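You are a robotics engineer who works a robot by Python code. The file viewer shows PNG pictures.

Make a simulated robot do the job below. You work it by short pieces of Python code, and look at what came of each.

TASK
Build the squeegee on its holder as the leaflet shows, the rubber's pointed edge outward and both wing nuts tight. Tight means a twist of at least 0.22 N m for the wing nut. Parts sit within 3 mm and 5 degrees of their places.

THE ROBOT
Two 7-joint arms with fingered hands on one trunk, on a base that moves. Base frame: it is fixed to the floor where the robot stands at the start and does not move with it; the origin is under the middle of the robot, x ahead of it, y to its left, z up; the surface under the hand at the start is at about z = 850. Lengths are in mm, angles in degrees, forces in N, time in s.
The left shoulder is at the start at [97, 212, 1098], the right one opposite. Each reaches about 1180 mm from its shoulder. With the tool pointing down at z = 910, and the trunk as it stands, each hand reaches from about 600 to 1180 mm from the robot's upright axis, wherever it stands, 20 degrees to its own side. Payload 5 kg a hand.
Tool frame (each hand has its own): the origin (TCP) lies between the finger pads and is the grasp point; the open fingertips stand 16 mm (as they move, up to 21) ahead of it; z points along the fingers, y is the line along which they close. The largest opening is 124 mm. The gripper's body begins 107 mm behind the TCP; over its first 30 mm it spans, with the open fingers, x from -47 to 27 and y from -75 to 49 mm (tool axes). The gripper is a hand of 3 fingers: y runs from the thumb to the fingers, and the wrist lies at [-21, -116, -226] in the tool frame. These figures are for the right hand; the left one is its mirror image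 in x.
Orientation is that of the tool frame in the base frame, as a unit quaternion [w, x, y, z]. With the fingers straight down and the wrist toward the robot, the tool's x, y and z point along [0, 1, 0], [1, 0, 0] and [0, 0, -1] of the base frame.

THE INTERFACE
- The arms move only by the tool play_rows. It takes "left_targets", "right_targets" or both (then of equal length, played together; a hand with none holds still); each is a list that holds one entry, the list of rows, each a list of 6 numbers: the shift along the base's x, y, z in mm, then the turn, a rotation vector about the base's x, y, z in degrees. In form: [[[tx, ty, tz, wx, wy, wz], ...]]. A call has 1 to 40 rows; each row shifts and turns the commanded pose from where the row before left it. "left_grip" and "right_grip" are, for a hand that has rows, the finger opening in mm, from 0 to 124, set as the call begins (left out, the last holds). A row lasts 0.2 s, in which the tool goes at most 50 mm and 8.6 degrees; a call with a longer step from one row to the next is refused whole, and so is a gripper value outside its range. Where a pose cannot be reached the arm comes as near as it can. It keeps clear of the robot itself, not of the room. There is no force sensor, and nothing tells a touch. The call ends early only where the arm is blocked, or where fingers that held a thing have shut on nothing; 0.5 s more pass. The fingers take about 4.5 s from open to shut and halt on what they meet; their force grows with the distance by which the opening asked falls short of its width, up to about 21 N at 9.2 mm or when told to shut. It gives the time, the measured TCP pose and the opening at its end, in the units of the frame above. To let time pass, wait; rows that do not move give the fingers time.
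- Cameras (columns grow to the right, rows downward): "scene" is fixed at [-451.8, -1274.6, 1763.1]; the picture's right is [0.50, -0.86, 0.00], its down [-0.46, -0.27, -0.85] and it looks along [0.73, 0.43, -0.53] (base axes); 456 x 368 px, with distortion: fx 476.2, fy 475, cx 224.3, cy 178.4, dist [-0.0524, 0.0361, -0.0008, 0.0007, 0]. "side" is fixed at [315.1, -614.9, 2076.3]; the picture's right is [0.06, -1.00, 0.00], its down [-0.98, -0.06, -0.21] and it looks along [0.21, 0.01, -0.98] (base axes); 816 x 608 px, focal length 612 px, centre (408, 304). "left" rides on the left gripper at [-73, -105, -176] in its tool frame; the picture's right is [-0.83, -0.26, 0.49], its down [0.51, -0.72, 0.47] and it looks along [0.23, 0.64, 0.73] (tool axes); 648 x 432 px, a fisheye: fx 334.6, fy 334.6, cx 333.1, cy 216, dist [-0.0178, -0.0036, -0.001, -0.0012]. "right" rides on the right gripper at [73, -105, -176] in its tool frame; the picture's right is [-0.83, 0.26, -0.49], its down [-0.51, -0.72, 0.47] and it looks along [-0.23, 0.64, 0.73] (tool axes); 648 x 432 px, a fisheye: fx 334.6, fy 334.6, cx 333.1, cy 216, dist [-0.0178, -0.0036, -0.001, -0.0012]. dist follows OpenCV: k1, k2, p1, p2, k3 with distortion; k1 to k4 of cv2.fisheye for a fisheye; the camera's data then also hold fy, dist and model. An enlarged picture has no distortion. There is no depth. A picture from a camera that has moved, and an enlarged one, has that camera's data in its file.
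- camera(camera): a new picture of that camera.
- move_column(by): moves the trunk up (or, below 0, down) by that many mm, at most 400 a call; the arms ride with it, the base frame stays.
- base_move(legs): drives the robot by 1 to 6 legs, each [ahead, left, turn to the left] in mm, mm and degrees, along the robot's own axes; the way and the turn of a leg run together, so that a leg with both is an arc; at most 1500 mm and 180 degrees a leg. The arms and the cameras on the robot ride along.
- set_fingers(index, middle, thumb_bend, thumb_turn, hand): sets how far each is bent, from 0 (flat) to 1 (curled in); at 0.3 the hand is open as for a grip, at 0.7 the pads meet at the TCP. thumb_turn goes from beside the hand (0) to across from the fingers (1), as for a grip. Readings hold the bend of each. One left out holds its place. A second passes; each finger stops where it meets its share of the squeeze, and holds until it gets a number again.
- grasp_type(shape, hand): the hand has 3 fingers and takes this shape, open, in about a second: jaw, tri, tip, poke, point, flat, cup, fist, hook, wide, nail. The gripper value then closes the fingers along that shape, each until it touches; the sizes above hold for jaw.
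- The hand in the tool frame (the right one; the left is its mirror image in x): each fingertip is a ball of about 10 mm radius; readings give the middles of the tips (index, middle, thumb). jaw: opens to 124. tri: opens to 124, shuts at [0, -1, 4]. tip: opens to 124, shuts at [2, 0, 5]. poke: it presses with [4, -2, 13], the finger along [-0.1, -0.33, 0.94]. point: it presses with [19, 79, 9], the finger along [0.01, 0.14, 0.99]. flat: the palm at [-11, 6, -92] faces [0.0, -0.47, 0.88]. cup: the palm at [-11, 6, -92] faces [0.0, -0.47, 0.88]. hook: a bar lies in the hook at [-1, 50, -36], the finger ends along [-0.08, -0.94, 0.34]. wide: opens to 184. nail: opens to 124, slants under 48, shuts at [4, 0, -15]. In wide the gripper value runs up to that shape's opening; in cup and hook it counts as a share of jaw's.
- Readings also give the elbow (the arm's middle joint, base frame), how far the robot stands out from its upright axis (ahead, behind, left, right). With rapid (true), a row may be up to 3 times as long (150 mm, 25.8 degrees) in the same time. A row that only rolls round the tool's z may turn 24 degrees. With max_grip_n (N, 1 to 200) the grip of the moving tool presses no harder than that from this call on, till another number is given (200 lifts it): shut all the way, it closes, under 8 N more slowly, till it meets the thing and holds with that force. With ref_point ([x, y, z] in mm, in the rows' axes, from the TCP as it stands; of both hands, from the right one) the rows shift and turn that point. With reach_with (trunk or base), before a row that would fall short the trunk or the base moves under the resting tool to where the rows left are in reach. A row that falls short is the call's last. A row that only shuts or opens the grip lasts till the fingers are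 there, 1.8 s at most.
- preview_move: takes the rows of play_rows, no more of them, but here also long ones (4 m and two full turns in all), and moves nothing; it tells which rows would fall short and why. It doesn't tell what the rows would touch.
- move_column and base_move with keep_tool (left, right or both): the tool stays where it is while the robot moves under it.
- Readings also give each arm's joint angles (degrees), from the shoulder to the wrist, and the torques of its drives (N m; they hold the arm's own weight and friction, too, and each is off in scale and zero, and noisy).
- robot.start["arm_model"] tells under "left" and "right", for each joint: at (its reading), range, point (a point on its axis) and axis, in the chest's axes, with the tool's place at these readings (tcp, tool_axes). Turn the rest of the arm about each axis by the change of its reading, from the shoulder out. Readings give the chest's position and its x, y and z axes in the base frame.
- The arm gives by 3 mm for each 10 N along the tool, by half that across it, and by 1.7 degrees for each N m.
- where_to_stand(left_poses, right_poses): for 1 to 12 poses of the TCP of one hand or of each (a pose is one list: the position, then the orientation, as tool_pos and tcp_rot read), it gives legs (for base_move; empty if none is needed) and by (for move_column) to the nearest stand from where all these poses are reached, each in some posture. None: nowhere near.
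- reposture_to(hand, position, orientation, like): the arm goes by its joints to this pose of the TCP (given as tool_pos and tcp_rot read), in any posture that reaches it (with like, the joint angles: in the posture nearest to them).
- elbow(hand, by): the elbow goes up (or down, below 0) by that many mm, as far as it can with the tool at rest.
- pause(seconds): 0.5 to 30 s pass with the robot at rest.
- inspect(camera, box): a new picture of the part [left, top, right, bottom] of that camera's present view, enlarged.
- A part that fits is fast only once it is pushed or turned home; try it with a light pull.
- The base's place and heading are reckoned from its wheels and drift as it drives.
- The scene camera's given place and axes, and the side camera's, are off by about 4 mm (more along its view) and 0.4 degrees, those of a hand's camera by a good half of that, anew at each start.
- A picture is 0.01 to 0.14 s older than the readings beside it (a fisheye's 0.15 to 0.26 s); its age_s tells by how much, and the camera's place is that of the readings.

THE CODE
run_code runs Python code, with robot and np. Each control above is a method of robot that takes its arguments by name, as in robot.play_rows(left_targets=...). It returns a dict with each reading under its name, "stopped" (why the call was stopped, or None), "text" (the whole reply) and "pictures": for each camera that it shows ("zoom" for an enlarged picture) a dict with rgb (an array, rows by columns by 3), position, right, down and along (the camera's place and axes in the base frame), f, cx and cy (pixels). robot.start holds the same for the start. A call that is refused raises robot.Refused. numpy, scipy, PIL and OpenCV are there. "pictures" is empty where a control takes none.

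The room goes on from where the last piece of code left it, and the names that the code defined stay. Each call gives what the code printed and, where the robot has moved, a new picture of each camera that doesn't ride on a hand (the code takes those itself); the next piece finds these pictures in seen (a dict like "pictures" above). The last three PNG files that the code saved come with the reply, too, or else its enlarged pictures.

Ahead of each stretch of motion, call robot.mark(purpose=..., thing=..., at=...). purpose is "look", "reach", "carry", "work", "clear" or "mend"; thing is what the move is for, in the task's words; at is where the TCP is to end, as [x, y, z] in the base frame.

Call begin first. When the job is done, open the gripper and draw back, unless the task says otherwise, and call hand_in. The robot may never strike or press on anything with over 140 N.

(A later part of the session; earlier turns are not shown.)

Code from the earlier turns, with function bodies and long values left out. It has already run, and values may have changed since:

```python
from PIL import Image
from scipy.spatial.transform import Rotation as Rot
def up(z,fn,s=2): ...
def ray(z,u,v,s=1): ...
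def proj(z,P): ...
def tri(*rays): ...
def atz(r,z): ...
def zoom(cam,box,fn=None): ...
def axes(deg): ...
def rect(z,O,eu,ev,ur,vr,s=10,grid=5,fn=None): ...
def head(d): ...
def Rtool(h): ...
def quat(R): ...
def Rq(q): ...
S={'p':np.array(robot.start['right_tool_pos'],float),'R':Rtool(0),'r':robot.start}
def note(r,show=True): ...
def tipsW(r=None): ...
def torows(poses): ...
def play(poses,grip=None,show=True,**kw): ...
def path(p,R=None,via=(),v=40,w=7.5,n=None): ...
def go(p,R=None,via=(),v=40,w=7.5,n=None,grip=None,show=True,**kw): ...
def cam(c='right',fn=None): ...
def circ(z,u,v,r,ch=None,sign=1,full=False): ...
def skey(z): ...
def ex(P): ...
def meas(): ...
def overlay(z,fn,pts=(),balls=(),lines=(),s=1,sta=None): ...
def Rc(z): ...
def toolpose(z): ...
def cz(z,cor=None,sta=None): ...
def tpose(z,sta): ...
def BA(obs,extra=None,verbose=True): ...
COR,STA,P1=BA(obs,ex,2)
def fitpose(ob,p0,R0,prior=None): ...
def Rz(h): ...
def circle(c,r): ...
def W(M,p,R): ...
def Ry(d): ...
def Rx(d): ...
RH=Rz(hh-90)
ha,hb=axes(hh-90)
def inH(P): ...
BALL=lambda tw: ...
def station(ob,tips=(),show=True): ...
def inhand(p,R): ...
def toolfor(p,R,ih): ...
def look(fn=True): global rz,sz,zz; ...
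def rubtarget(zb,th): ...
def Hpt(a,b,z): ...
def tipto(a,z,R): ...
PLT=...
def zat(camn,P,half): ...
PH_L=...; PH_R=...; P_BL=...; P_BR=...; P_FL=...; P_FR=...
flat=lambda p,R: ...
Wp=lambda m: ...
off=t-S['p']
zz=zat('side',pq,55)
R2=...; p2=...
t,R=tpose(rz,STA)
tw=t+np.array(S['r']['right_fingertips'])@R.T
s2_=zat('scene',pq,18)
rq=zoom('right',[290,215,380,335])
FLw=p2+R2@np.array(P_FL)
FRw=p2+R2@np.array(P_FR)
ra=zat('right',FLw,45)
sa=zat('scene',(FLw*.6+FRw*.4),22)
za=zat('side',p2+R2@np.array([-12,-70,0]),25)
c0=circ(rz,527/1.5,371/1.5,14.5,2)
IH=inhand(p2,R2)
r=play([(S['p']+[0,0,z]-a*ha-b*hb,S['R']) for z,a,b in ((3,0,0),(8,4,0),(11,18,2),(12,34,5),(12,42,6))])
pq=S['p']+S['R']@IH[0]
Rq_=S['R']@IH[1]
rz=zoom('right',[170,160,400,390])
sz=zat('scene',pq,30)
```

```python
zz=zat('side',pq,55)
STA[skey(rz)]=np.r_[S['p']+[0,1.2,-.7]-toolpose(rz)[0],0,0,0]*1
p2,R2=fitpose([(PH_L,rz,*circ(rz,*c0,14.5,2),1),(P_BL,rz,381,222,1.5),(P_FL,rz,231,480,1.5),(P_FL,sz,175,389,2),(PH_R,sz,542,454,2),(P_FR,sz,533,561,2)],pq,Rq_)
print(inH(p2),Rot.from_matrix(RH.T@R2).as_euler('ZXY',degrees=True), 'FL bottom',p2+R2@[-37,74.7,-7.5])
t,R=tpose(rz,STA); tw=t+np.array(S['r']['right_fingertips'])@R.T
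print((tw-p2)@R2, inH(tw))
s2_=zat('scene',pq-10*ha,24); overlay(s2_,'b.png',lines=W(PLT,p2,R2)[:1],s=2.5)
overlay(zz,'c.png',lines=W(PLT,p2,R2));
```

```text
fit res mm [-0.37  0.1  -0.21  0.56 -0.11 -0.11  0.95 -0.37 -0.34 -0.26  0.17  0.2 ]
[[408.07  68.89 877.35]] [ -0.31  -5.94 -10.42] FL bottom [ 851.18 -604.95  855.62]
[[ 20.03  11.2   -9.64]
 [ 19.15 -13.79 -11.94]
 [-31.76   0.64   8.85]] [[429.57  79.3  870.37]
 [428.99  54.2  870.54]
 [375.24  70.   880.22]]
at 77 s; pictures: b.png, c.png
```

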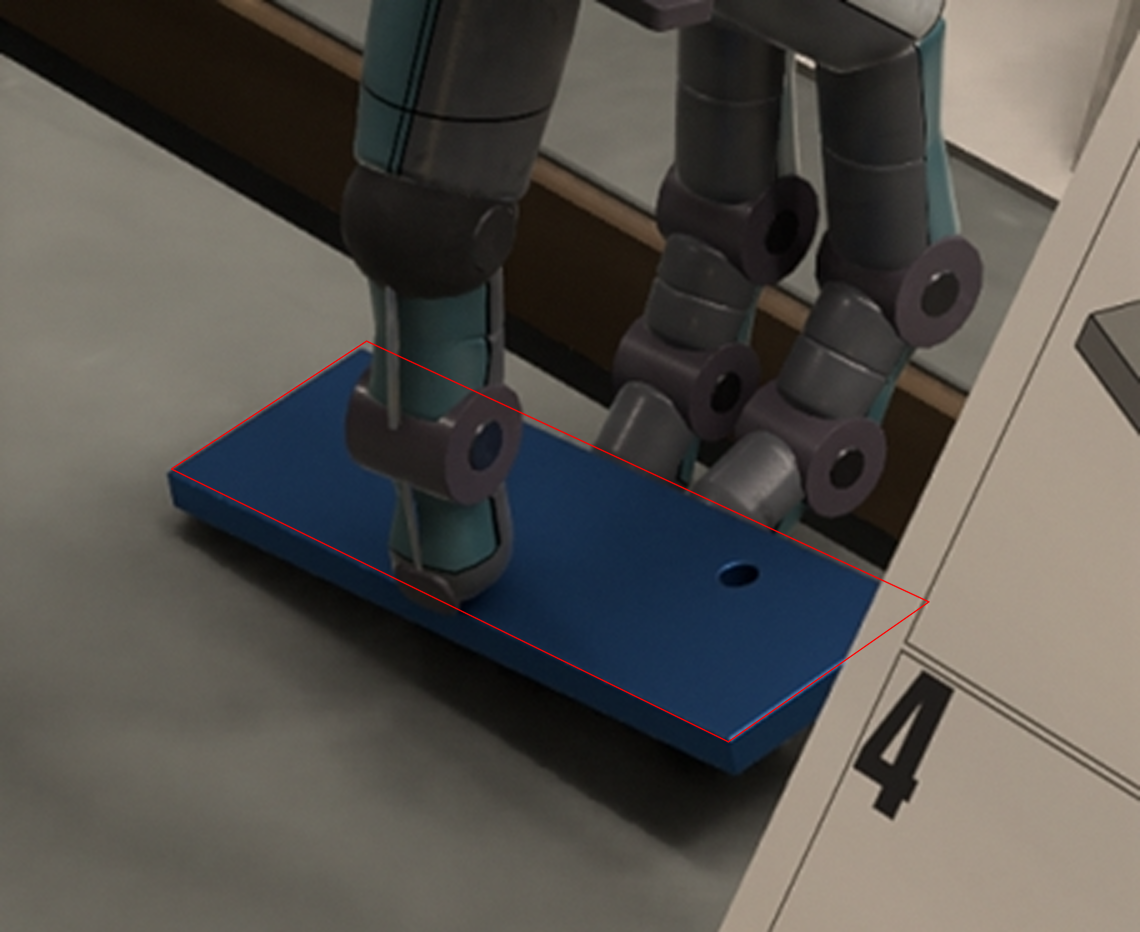

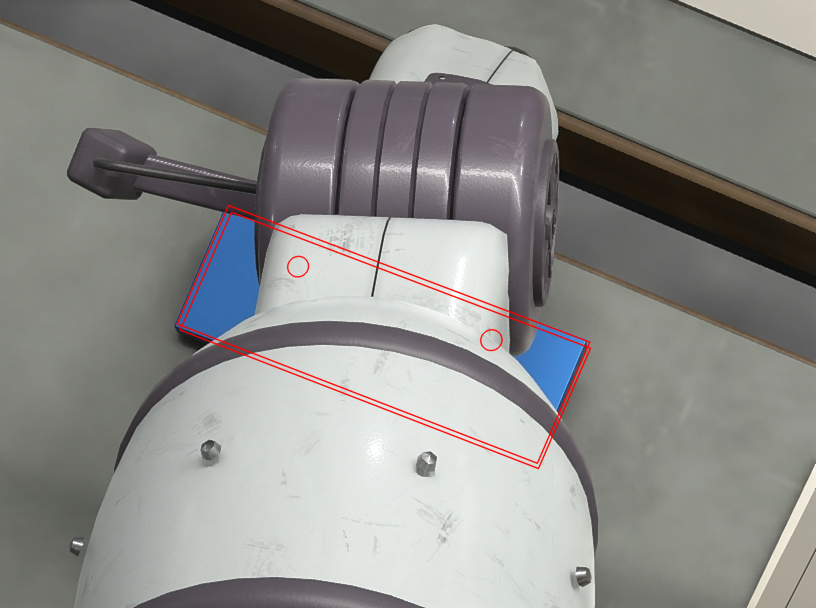

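```python
IH=inhand(p2-0.7*ha,R2)
SC=Hpt(-0.45,0,895.9); RH3=RH@Rz(0.15)
def pltarget(zb,th):
    R=RH3@Ry(-th); return np.array([SC[0],SC[1],zb])-R@np.array([0,0,-7.6]),R
T,R=toolfor(*pltarget(903,7),IH)
pp=path(T,R,via=[S['p']-200*ha-25*hb,T+150*ha+[0,0,20],T+8*ha+[0,0,22]],v=26)
for p,Q in pp: print(inH(p+Q@IH[0])[0], (p+Q@(IH[0]+IH[1]@[-37,74.7,-7.5]))[2].round(1))
t=robot.preview_move(right_targets=[torows(pp)])['text'];print(t)
if t.startswith('every'):
    r=play(pp)
    if r['stopped']: S['p'],S['R']=meas()
    look(); pq,Rq_=pltarget(903,7)
    overlay(rz,'a.png',pts=list(P1.values()),lines=W(PLT,pq,Rq_),s=1.5);overlay(sz,'b.png',lines=W(PLT,pq,Rq_),s=2);overlay(zz,'c.png',lines=W(PLT,pq,Rq_),s=1);
```

```text
[401.14  68.1  877.37] 855.8
[382.49  65.58 877.66] 856.5
[357.69  61.84 878.63] 858.1
[333.    57.68 880.29] 860.3
[308.43  53.12 882.64] 863.2
[284.01  48.19 885.66] 866.8
[259.74  42.97 889.31] 871.0
[235.6   37.53 893.49] 875.8
[211.55  32.   898.08] 881.0
[187.54  26.51 902.89] 886.4
[163.49  21.19 907.71] 891.8
[139.33  16.19 912.32] 897.0
[114.99  11.65 916.43] 901.7
[ 90.43   7.68 919.74] 905.6
[ 65.64   4.41 921.87] 908.3
[ 40.68   1.93 922.26] 909.2
[ 15.79   0.39 919.61] 907.2
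[  1.8    0.01 914.34] 902.3
[ -1.38  -0.   910.54] 898.6
every row is in reach
right fingertips at the last pose, as now bent (base frame): [[475.0, -601.0, 904.0], [466.0, -624.0, 902.0], [421.0, -591.0, 916.0]]
STOPPED time: 80.0
left_tool_pos: [784.3, -45.2, 1240.2]
left_tcp_rot: [0.002, 0.706, 0.708, -0.003]
left_finger_gap: 123.4
left_shape: jaw
left_bend: [0.3, 0.3, 0.3, 0.97]
left_fingertips: [[-9.5, 70.8, 3.2], [16.1, 70.9, 5.3], [0.0, -72.5, 2.1]]
left_joint angles: [112.8, 12.0, -45.9, 92.8, 43.3, -115.2, 52.3]
left_joint torques: [37.47, -0.58, 10.45, 7.11, -0.81, 0.87, 0.18]
left_elbow: [554.7, 286.6, 1168.3]
right_tool_pos: [546.9, -628.0, 923.1]
right_tcp_rot: [-0.103, 0.818, 0.566, -0.021]
right_f
t 80.0 stop stopped in row 14 (right hand): the held thing left the tool; the commanded pose is now the measured one pos [ 546.9 -628.   923.1] d [ 96.57 -25.11   9.52] head -20.17 dR [-1.61 -0.76 -0.26] gap 27.8
  tips [[9.2, 24.0, 5.6], [-14.8, 25.1, 4.8], [-0.2, -25.7, 4.5]] bend [0.6, 0.6, 0.61, 1.0]
  q [-6.5, 73.3, 43.1, 111.0, 69.8, -75.1, 31.8] tau [11.79, 28.43, 19.56, 3.28, -0.13, 1.29, 0.16] chest [60.9, 0.1, 1212.3] elbow [30.2, -671.8, 1093.8]
at 80 s; pictures: scene, side, a.png, b.png, c.png
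```

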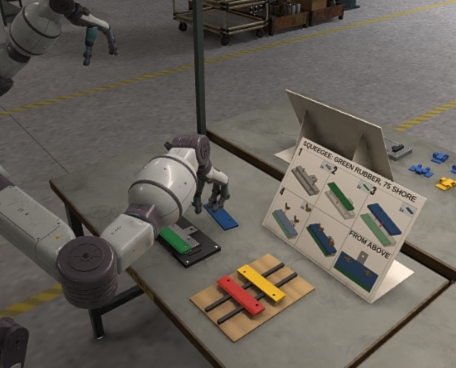

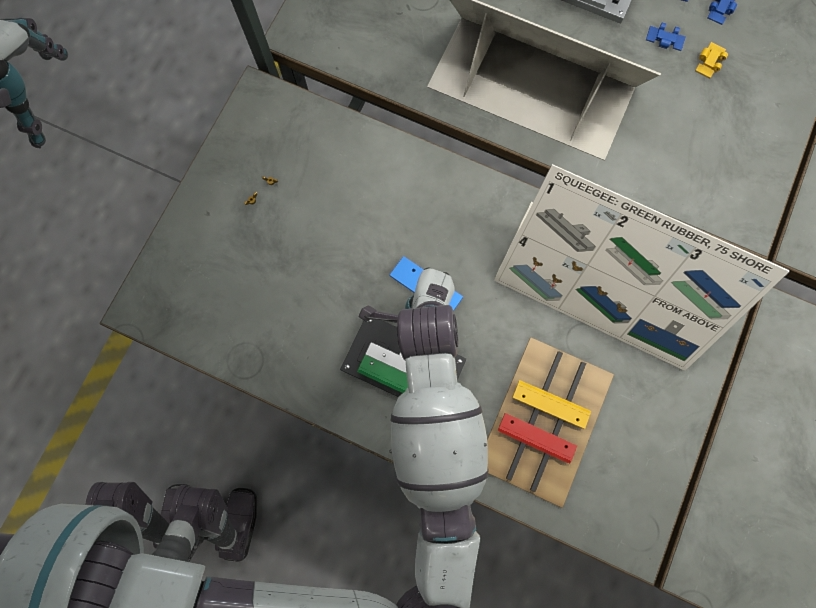

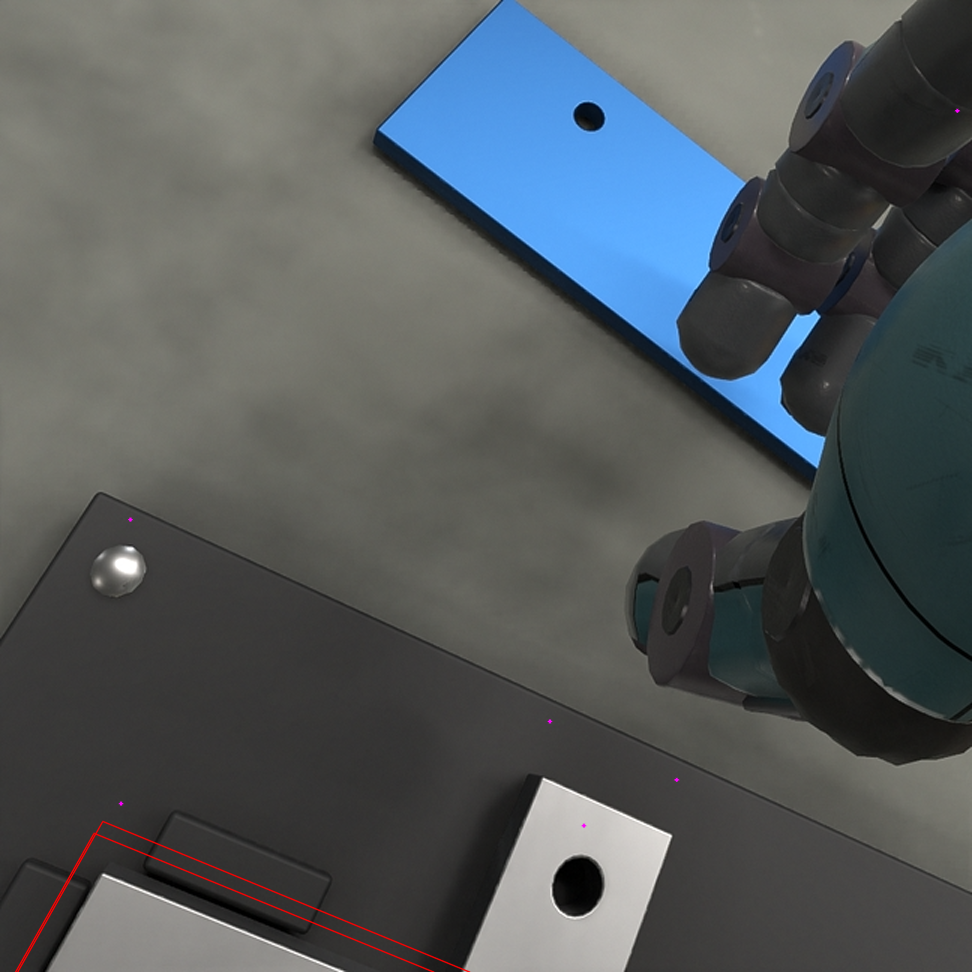

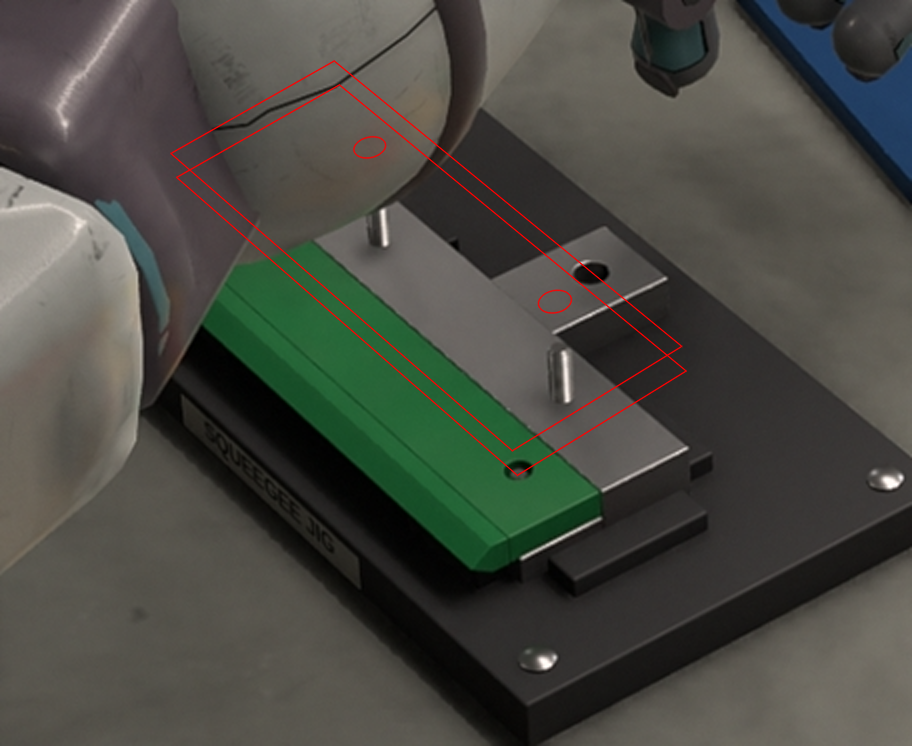

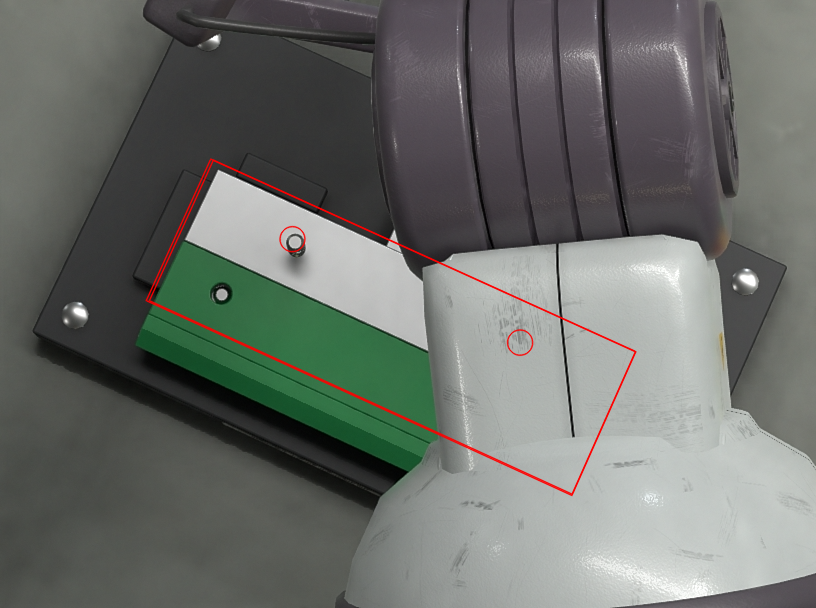

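```python
S['p'],S['R']=meas()
zz=zoom('side',[360,232,496,334]); sz=zoom('scene',[185,183,261,244])
up(zz,'c.png',1); up(sz,'b.png')
```

```text
at 80 s; pictures: c.png, b.png
```

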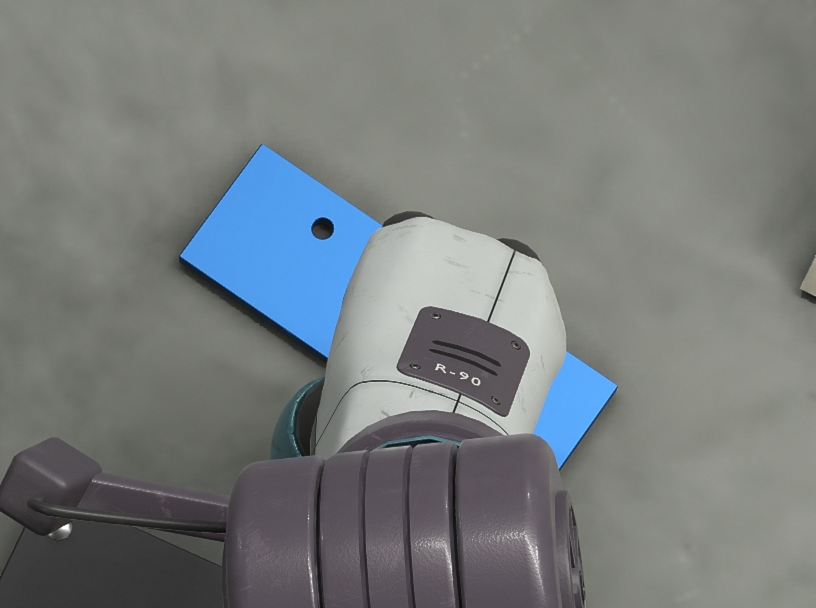

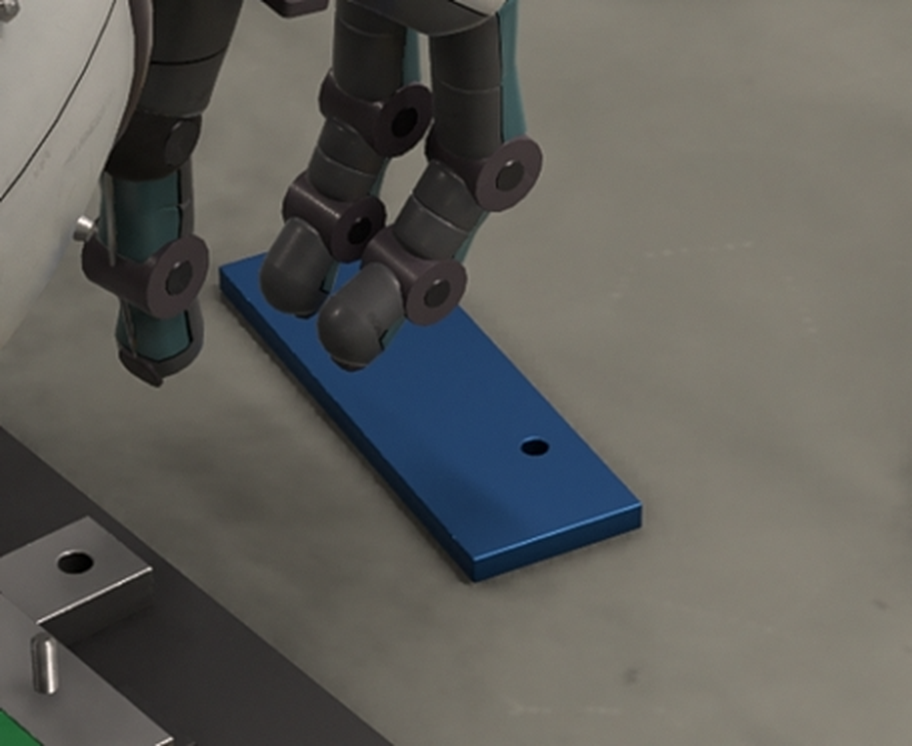

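```python
pp0,pR=fitpose([(PH_L,zz,*circ(zz,322,228,11,2),1),(P_BL,zz,263,144,1),(P_FL,zz,180,257,1),(P_BR,zz,618,386,1),(PH_R,sz,535,446,2),(P_FR,sz,475,560,2),(P_FL,sz,220,267,2)],Hpt(185,25,858.7),RH,flat)
ph=head(pR[:,0]);pa,pb=axes(ph);print(pp0,ph,inH(pp0))
tw=tipsW(); t,R=meas()
sa=zat('scene',tw[0]*.3+tw[1]*.2+tw[2]*.5+[0,0,8],19)
overlay(sa,'a.png',balls=[(tw[0],9),(tw[1],9),(tw[2],10.3)],pts=tw,s=2.5)
i1=rect(sa,tw[2]-5.5*R[:,0],R[:,1],-R[:,2],(-22,16),(-18,35),14,grid=4)
i2=rect(sa,tw[1]-4.5*R[:,0],R[:,1],-R[:,2],(-16,22),(-18,35),14,grid=4)
Image.fromarray(np.hstack([i1,i2])).save('b.png')
```

```text
fit res mm [ 0.2  -0.11 -0.17  0.04 -0.06 -0.19  0.07 -0.03  0.01  0.17 -0.03  0.09 -0.14  0.11  0.07 -0.01 -0.02]
[ 627.08 -646.68  858.77] -31.665054089360286 [[179.3   22.44 858.77]]
at 80 s; pictures: a.png, b.png
```

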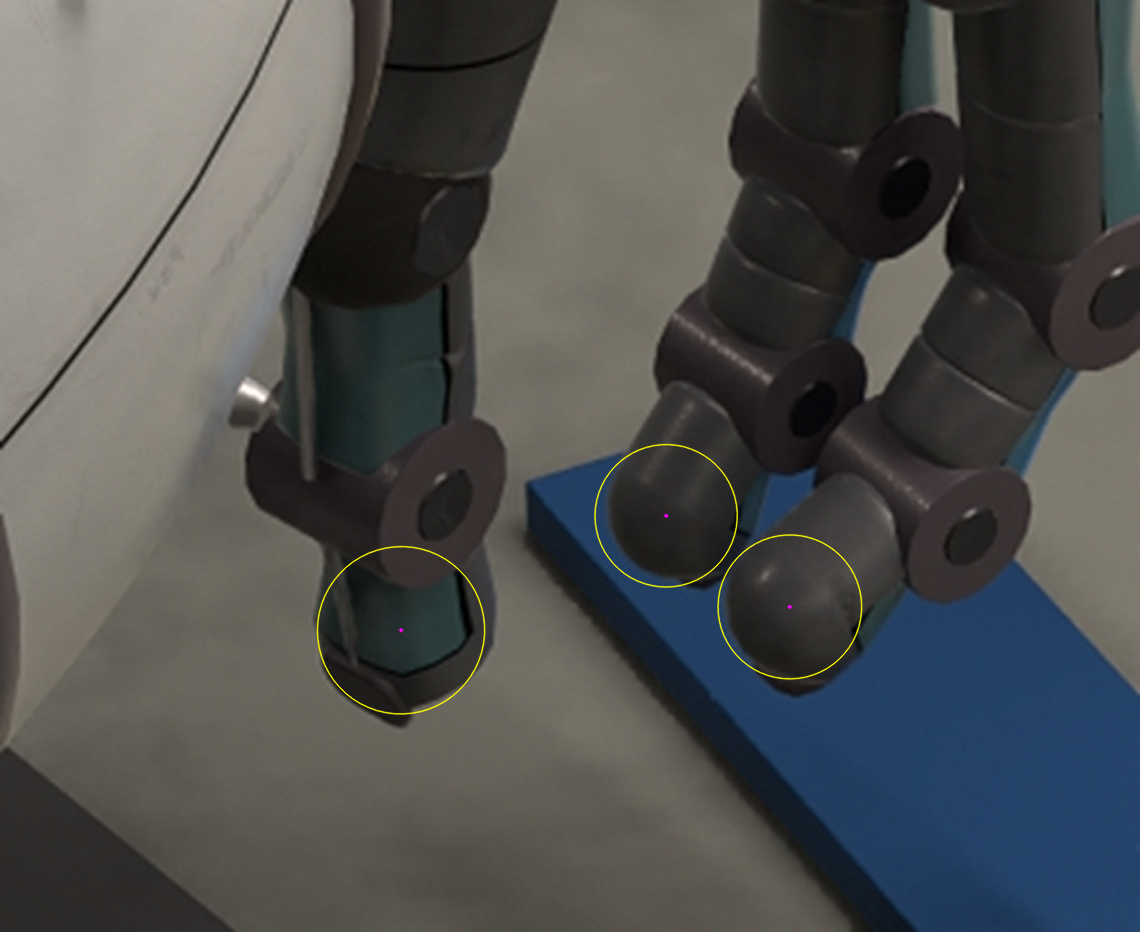

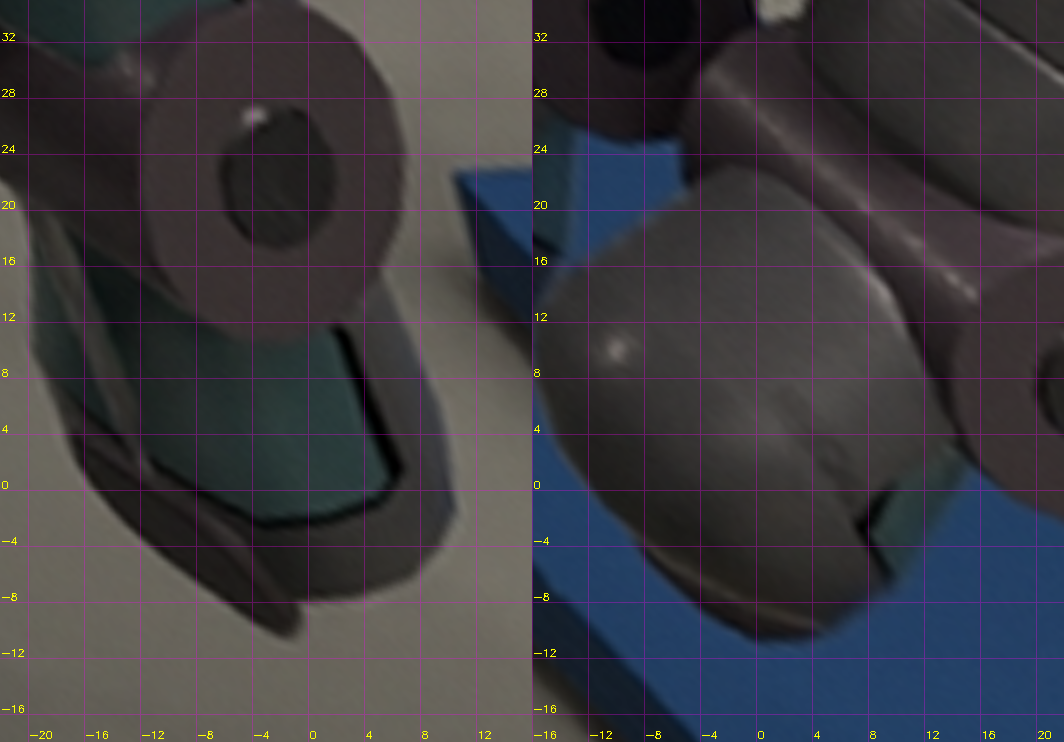

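```python
Tn=pp0-12.0*pa-2.9*pb; Tn[2]=846
robot.mark(purpose='mend',thing='blue plate',at=[float(v) for v in Tn])
note(robot.grasp_type(shape='nail',hand='right'),False)
go(Tn+[0,0,13],Rtool(ph),via=[Tn+[0,0,70]],n=14,grip=50)
tw=tipsW(); print((tw-pp0)@pR)
rz=zoom('right',[170,160,400,390]); sz=zat('scene',pp0-12*pa+[0,0,10],26)
overlay(rz,'a.png',lines=W(PLT,pp0,pR),balls=BALL(tw),s=1.5);overlay(sz,'b.png',s=2.5);
```

```text
t 84.9 stop None pos [ 618.2 -644.   856.7] d [ 2.85 -1.15 -2.3 ] head -31.43 dR [-0.2  -0.11  0.23] gap 50.1
  tips [[2.8, 34.7, -13.4], [-13.5, -4.1, -55.9], [3.3, -36.7, -15.3]] bend [0.62, 0.93, 0.43, 1.0]
  q [-6.8, 82.5, 26.6, 109.5, 49.4, -59.5, 58.3] tau [13.34, 29.18, 19.86, 0.81, -0.91, 0.95, 0.32] chest [61.9, -1.1, 1213.0] elbow [79.1, -685.2, 1146.7]
[[ 25.67   0.58  11.44]
 [-13.21 -15.79  53.84]
 [-45.74   0.8   13.09]]
at 85 s; pictures: scene, side, a.png, b.png
```

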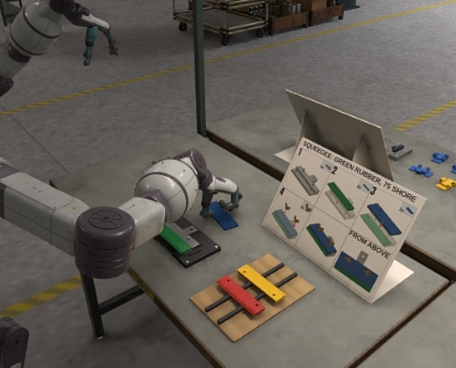

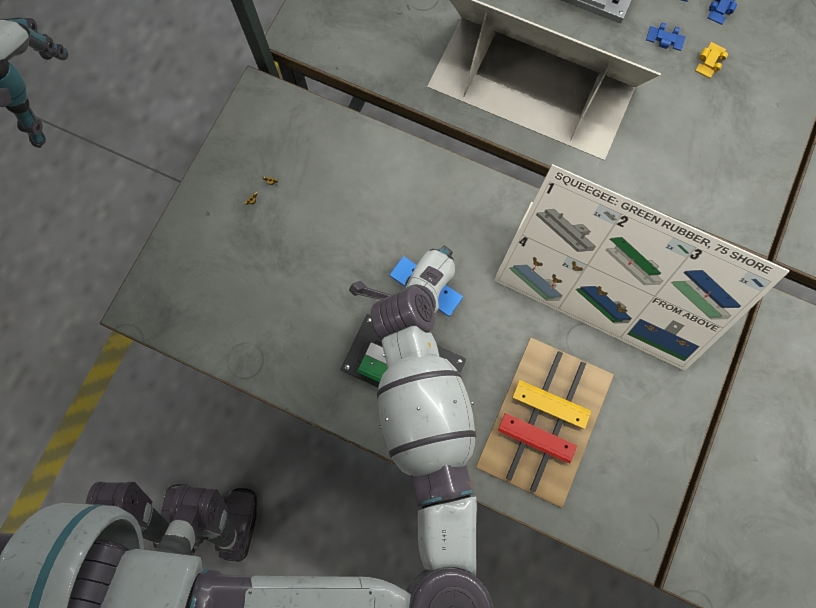

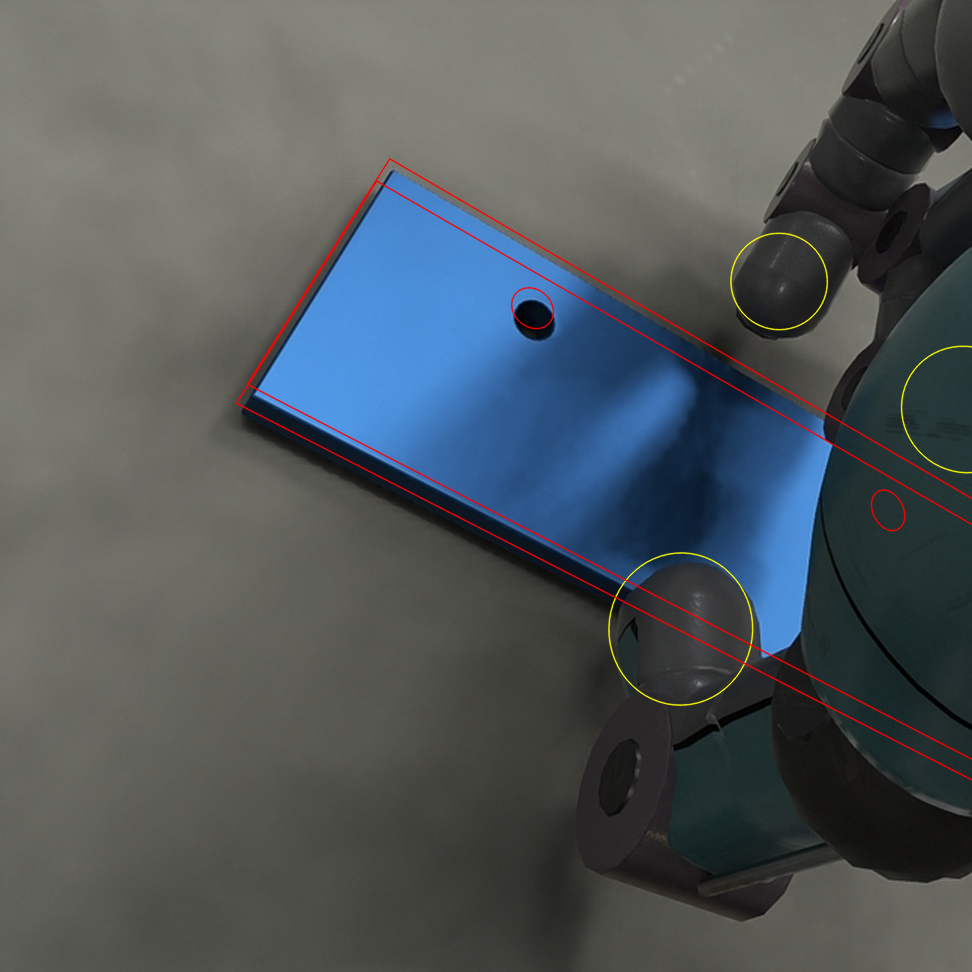

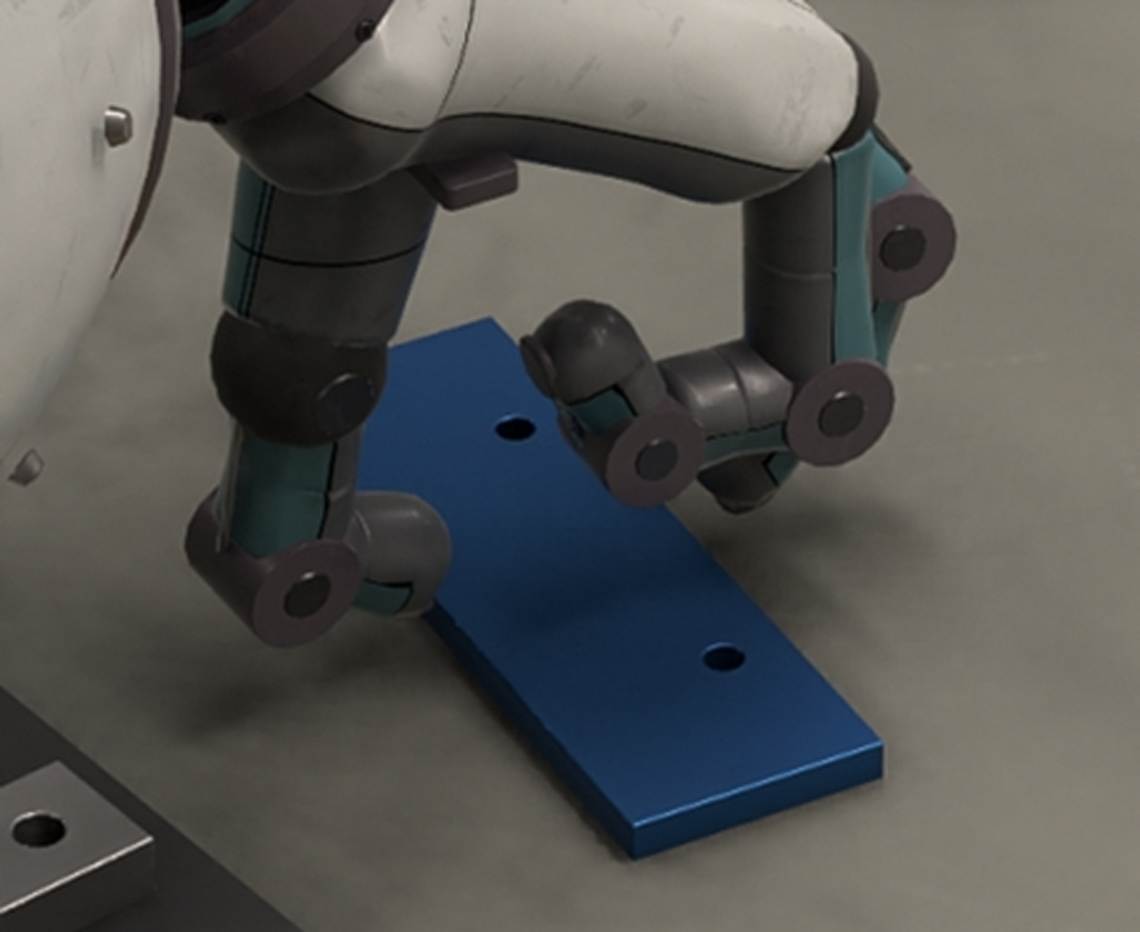

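```python
t,R=station([(Wp(PH_L),rz,535,320,1.5),(Wp(P_BL),rz,394,171,1.5),(Wp(P_FL),rz,253,395,1.5)]); off=t-S['p']
print(proj(cz(sz),t+R@S['r']['right_fingertips'][2])*2.5,proj(cz(sz),tw[2])*2.5)
off=(off+meas()[0]-S['p'])/2; print(off)
Rn=Rz(ph-.2)@Ry(-1.0)@Rtool(0)
Tn[2]=846.2
play(path(Tn-off,Rn,n=3)+[(Tn-off,Rn)])
print((tipsW()-pp0)@pR)
play([(S['p'],S['R'])]*5,grip=0,max_grip_n=6)
tw=tipsW(); print((tw-pp0)@pR)
rz=zoom('right',[170,160,400,390]); sz=zat('scene',pp0-12*pa+[0,0,10],26); rq=zoom('right',[305,195,395,335])
overlay(rz,'a.png',lines=W(PLT,pp0,pR),s=1.5);overlay(sz,'b.png',s=2.5);overlay(rq,'c.png',s=1.5);
```

```text
station [ 1.66  0.56  0.91  0.   -0.    0.01] res [ 0.15 -0.16 -0.18 -0.04  0.01  0.05] 
 true-cmd [ 2.32  0.18 -0.71] [-0.24 -0.06  0.16]
[[379.39 542.15]] [[387.63 550.29]]
[ 2.58 -0.49 -1.51]
t 85.9 stop None pos [ 612.9 -642.8  848.4] d [ 0.13 -0.44  0.69] head -31.59 dR [-0.05  0.    0.27] gap 49.9
  tips [[2.8, 34.7, -13.4], [-13.5, -4.1, -55.9], [3.3, -36.7, -15.3]] bend [0.62, 0.93, 0.43, 1.0]
  q [-7.0, 81.7, 25.8, 109.9, 47.4, -58.5, 59.3] tau [13.66, 26.7, 18.05, 2.03, -0.45, 0.61, 0.2] chest [61.8, -0.7, 1213.0] elbow [71.7, -684.7, 1140.0]
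[[ 20.34  -1.29   3.64]
 [-19.19 -17.61  45.45]
 [-51.08  -0.88   4.26]]
t 87.4 stop None pos [ 612.9 -642.8  848.2] d [ 0.13 -0.44  0.49] head -31.43 dR [0.05 0.06 0.43] gap 42.8
  tips [[2.4, 31.5, -15.1], [-13.6, -3.6, -66.6], [2.9, -33.3, -15.4]] bend [0.66, 0.98, 0.48, 1.0]
  q [-6.9, 81.7, 25.8, 109.9, 47.5, -58.5, 59.2] tau [13.17, 26.81, 19.23, 2.67, -0.56, 0.73, 0.29] chest [61.9, -0.9, 1213.0] elbow [71.7, -684.7, 1140.0]
[[ 17.13  -1.62   5.03]
 [-18.73 -17.78  55.96]
 [-47.67  -1.38   4.29]]
at 87 s; pictures: scene, side, a.png, b.png, c.png
```

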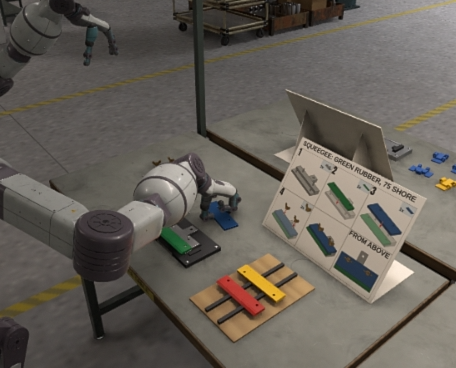

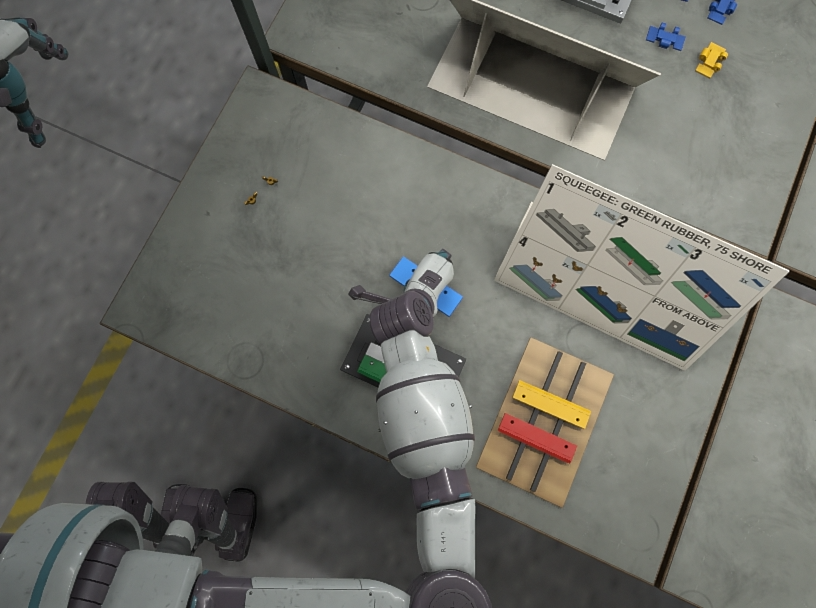

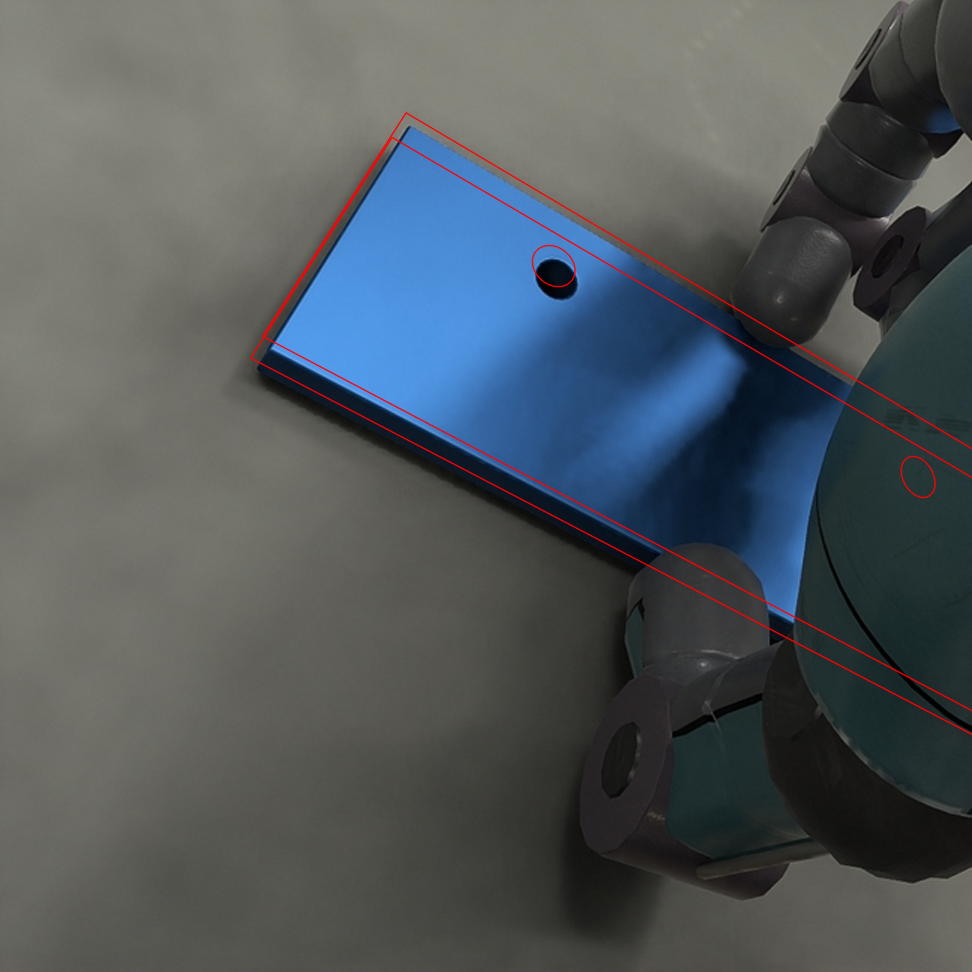

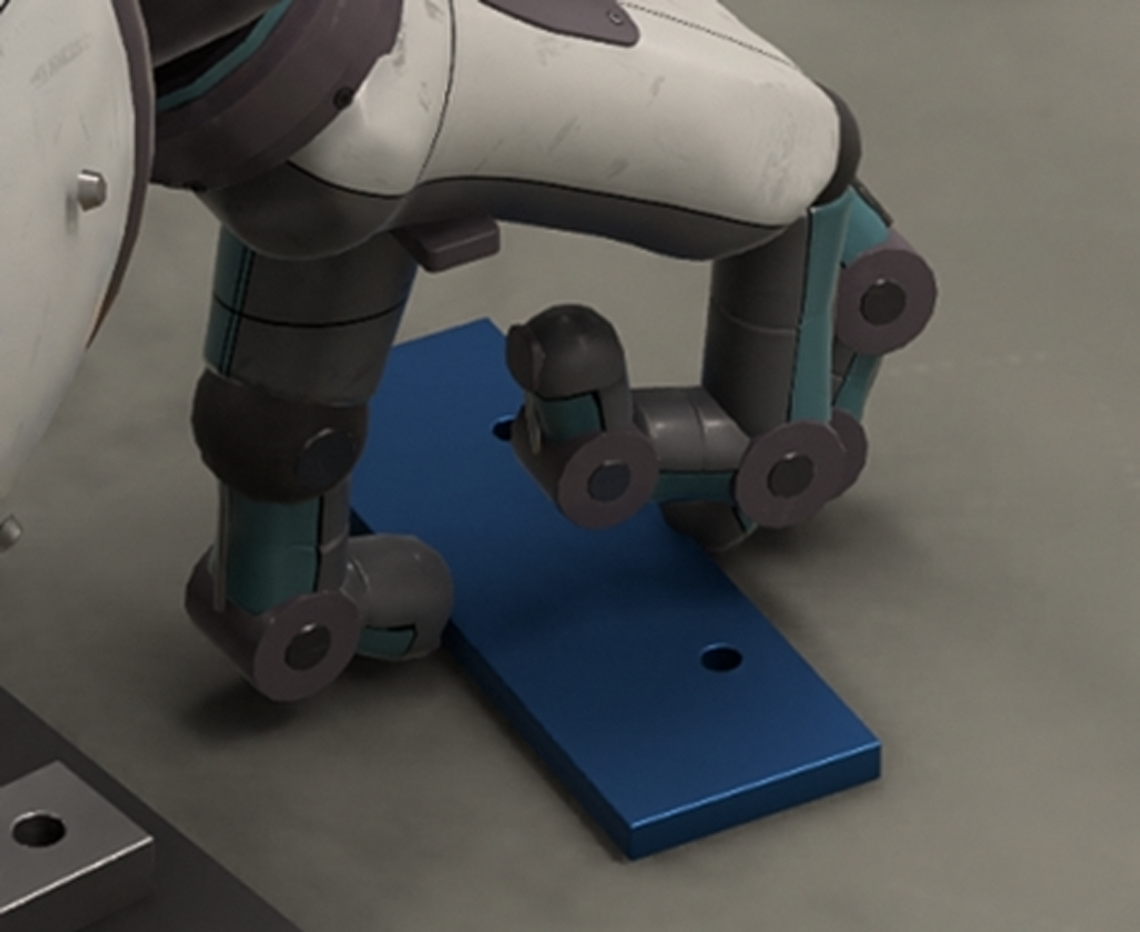

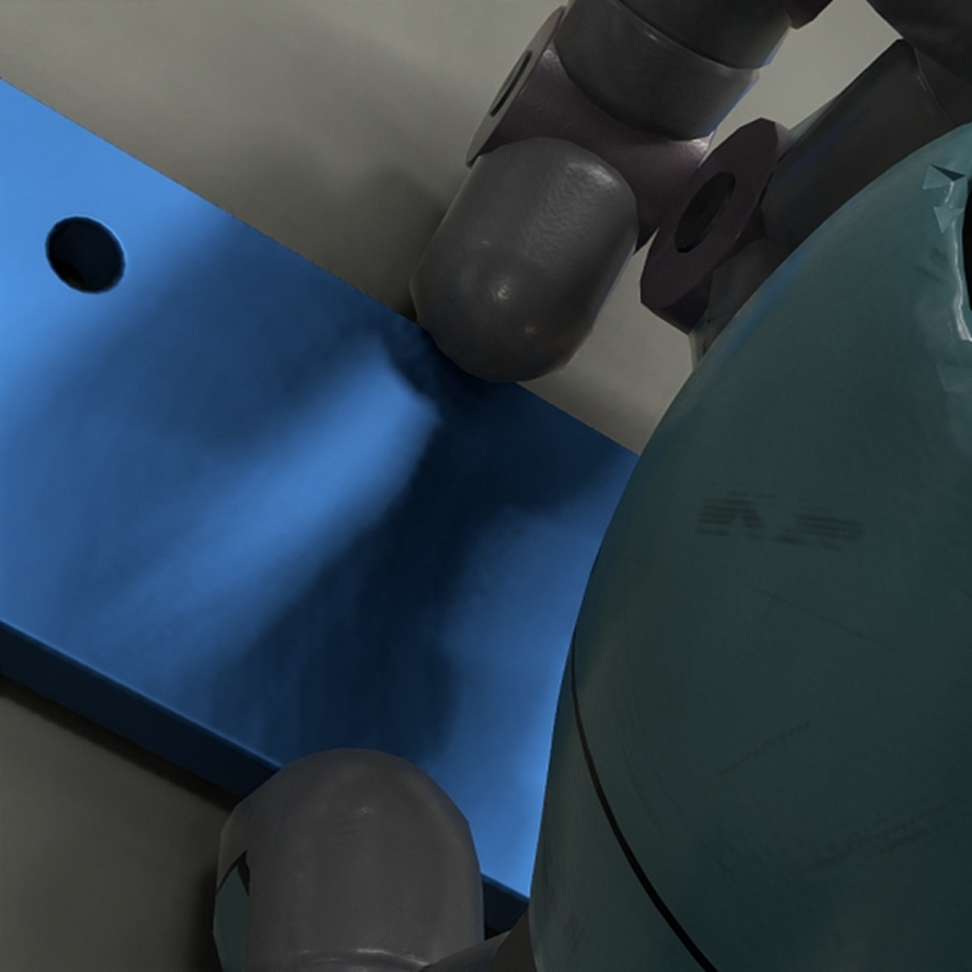

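```python
IH=inhand(pp0-0.8*pa,pR); c0=circ(rz,556/1.5,279/1.5,14,2)
r=play([(S['p']+[0,0,z],S['R']) for z in (0.7,1.5,2.4,3.4,4.5,6)])
if r['stopped']: S['p'],S['R']=meas()
tw=tipsW(); print((tw-pp0)@pR)
rz=zoom('right',[170,160,400,390]); sz=zat('scene',pp0-12*pa+[0,0,10],26); rq=zoom('right',[305,195,395,335])
overlay(sz,'b.png',s=2.5);overlay(rq,'c.png',s=1.5);
```

```text
t 89.0 stop None pos [ 615.  -642.7  850.6] d [ 2.23 -0.34 -3.11] head -31.43 dR [-0.01  0.16  0.43] gap 41.3
  tips [[4.7, 30.4, -14.5], [-13.0, -3.0, -69.6], [2.9, -33.3, -15.4]] bend [0.67, 1.0, 0.48, 1.0]
  q [-6.7, 81.7, 26.3, 110.0, 47.9, -59.1, 58.8] tau [14.83, 28.42, 21.33, 1.95, -0.9, 0.78, 0.13] chest [62.2, -1.0, 1212.9] elbow [71.7, -684.7, 1140.0]
[[ 17.78   1.89   6.78]
 [-16.38 -15.86  61.39]
 [-45.92  -0.17   6.71]]
at 89 s; pictures: scene, side, b.png, c.png
```

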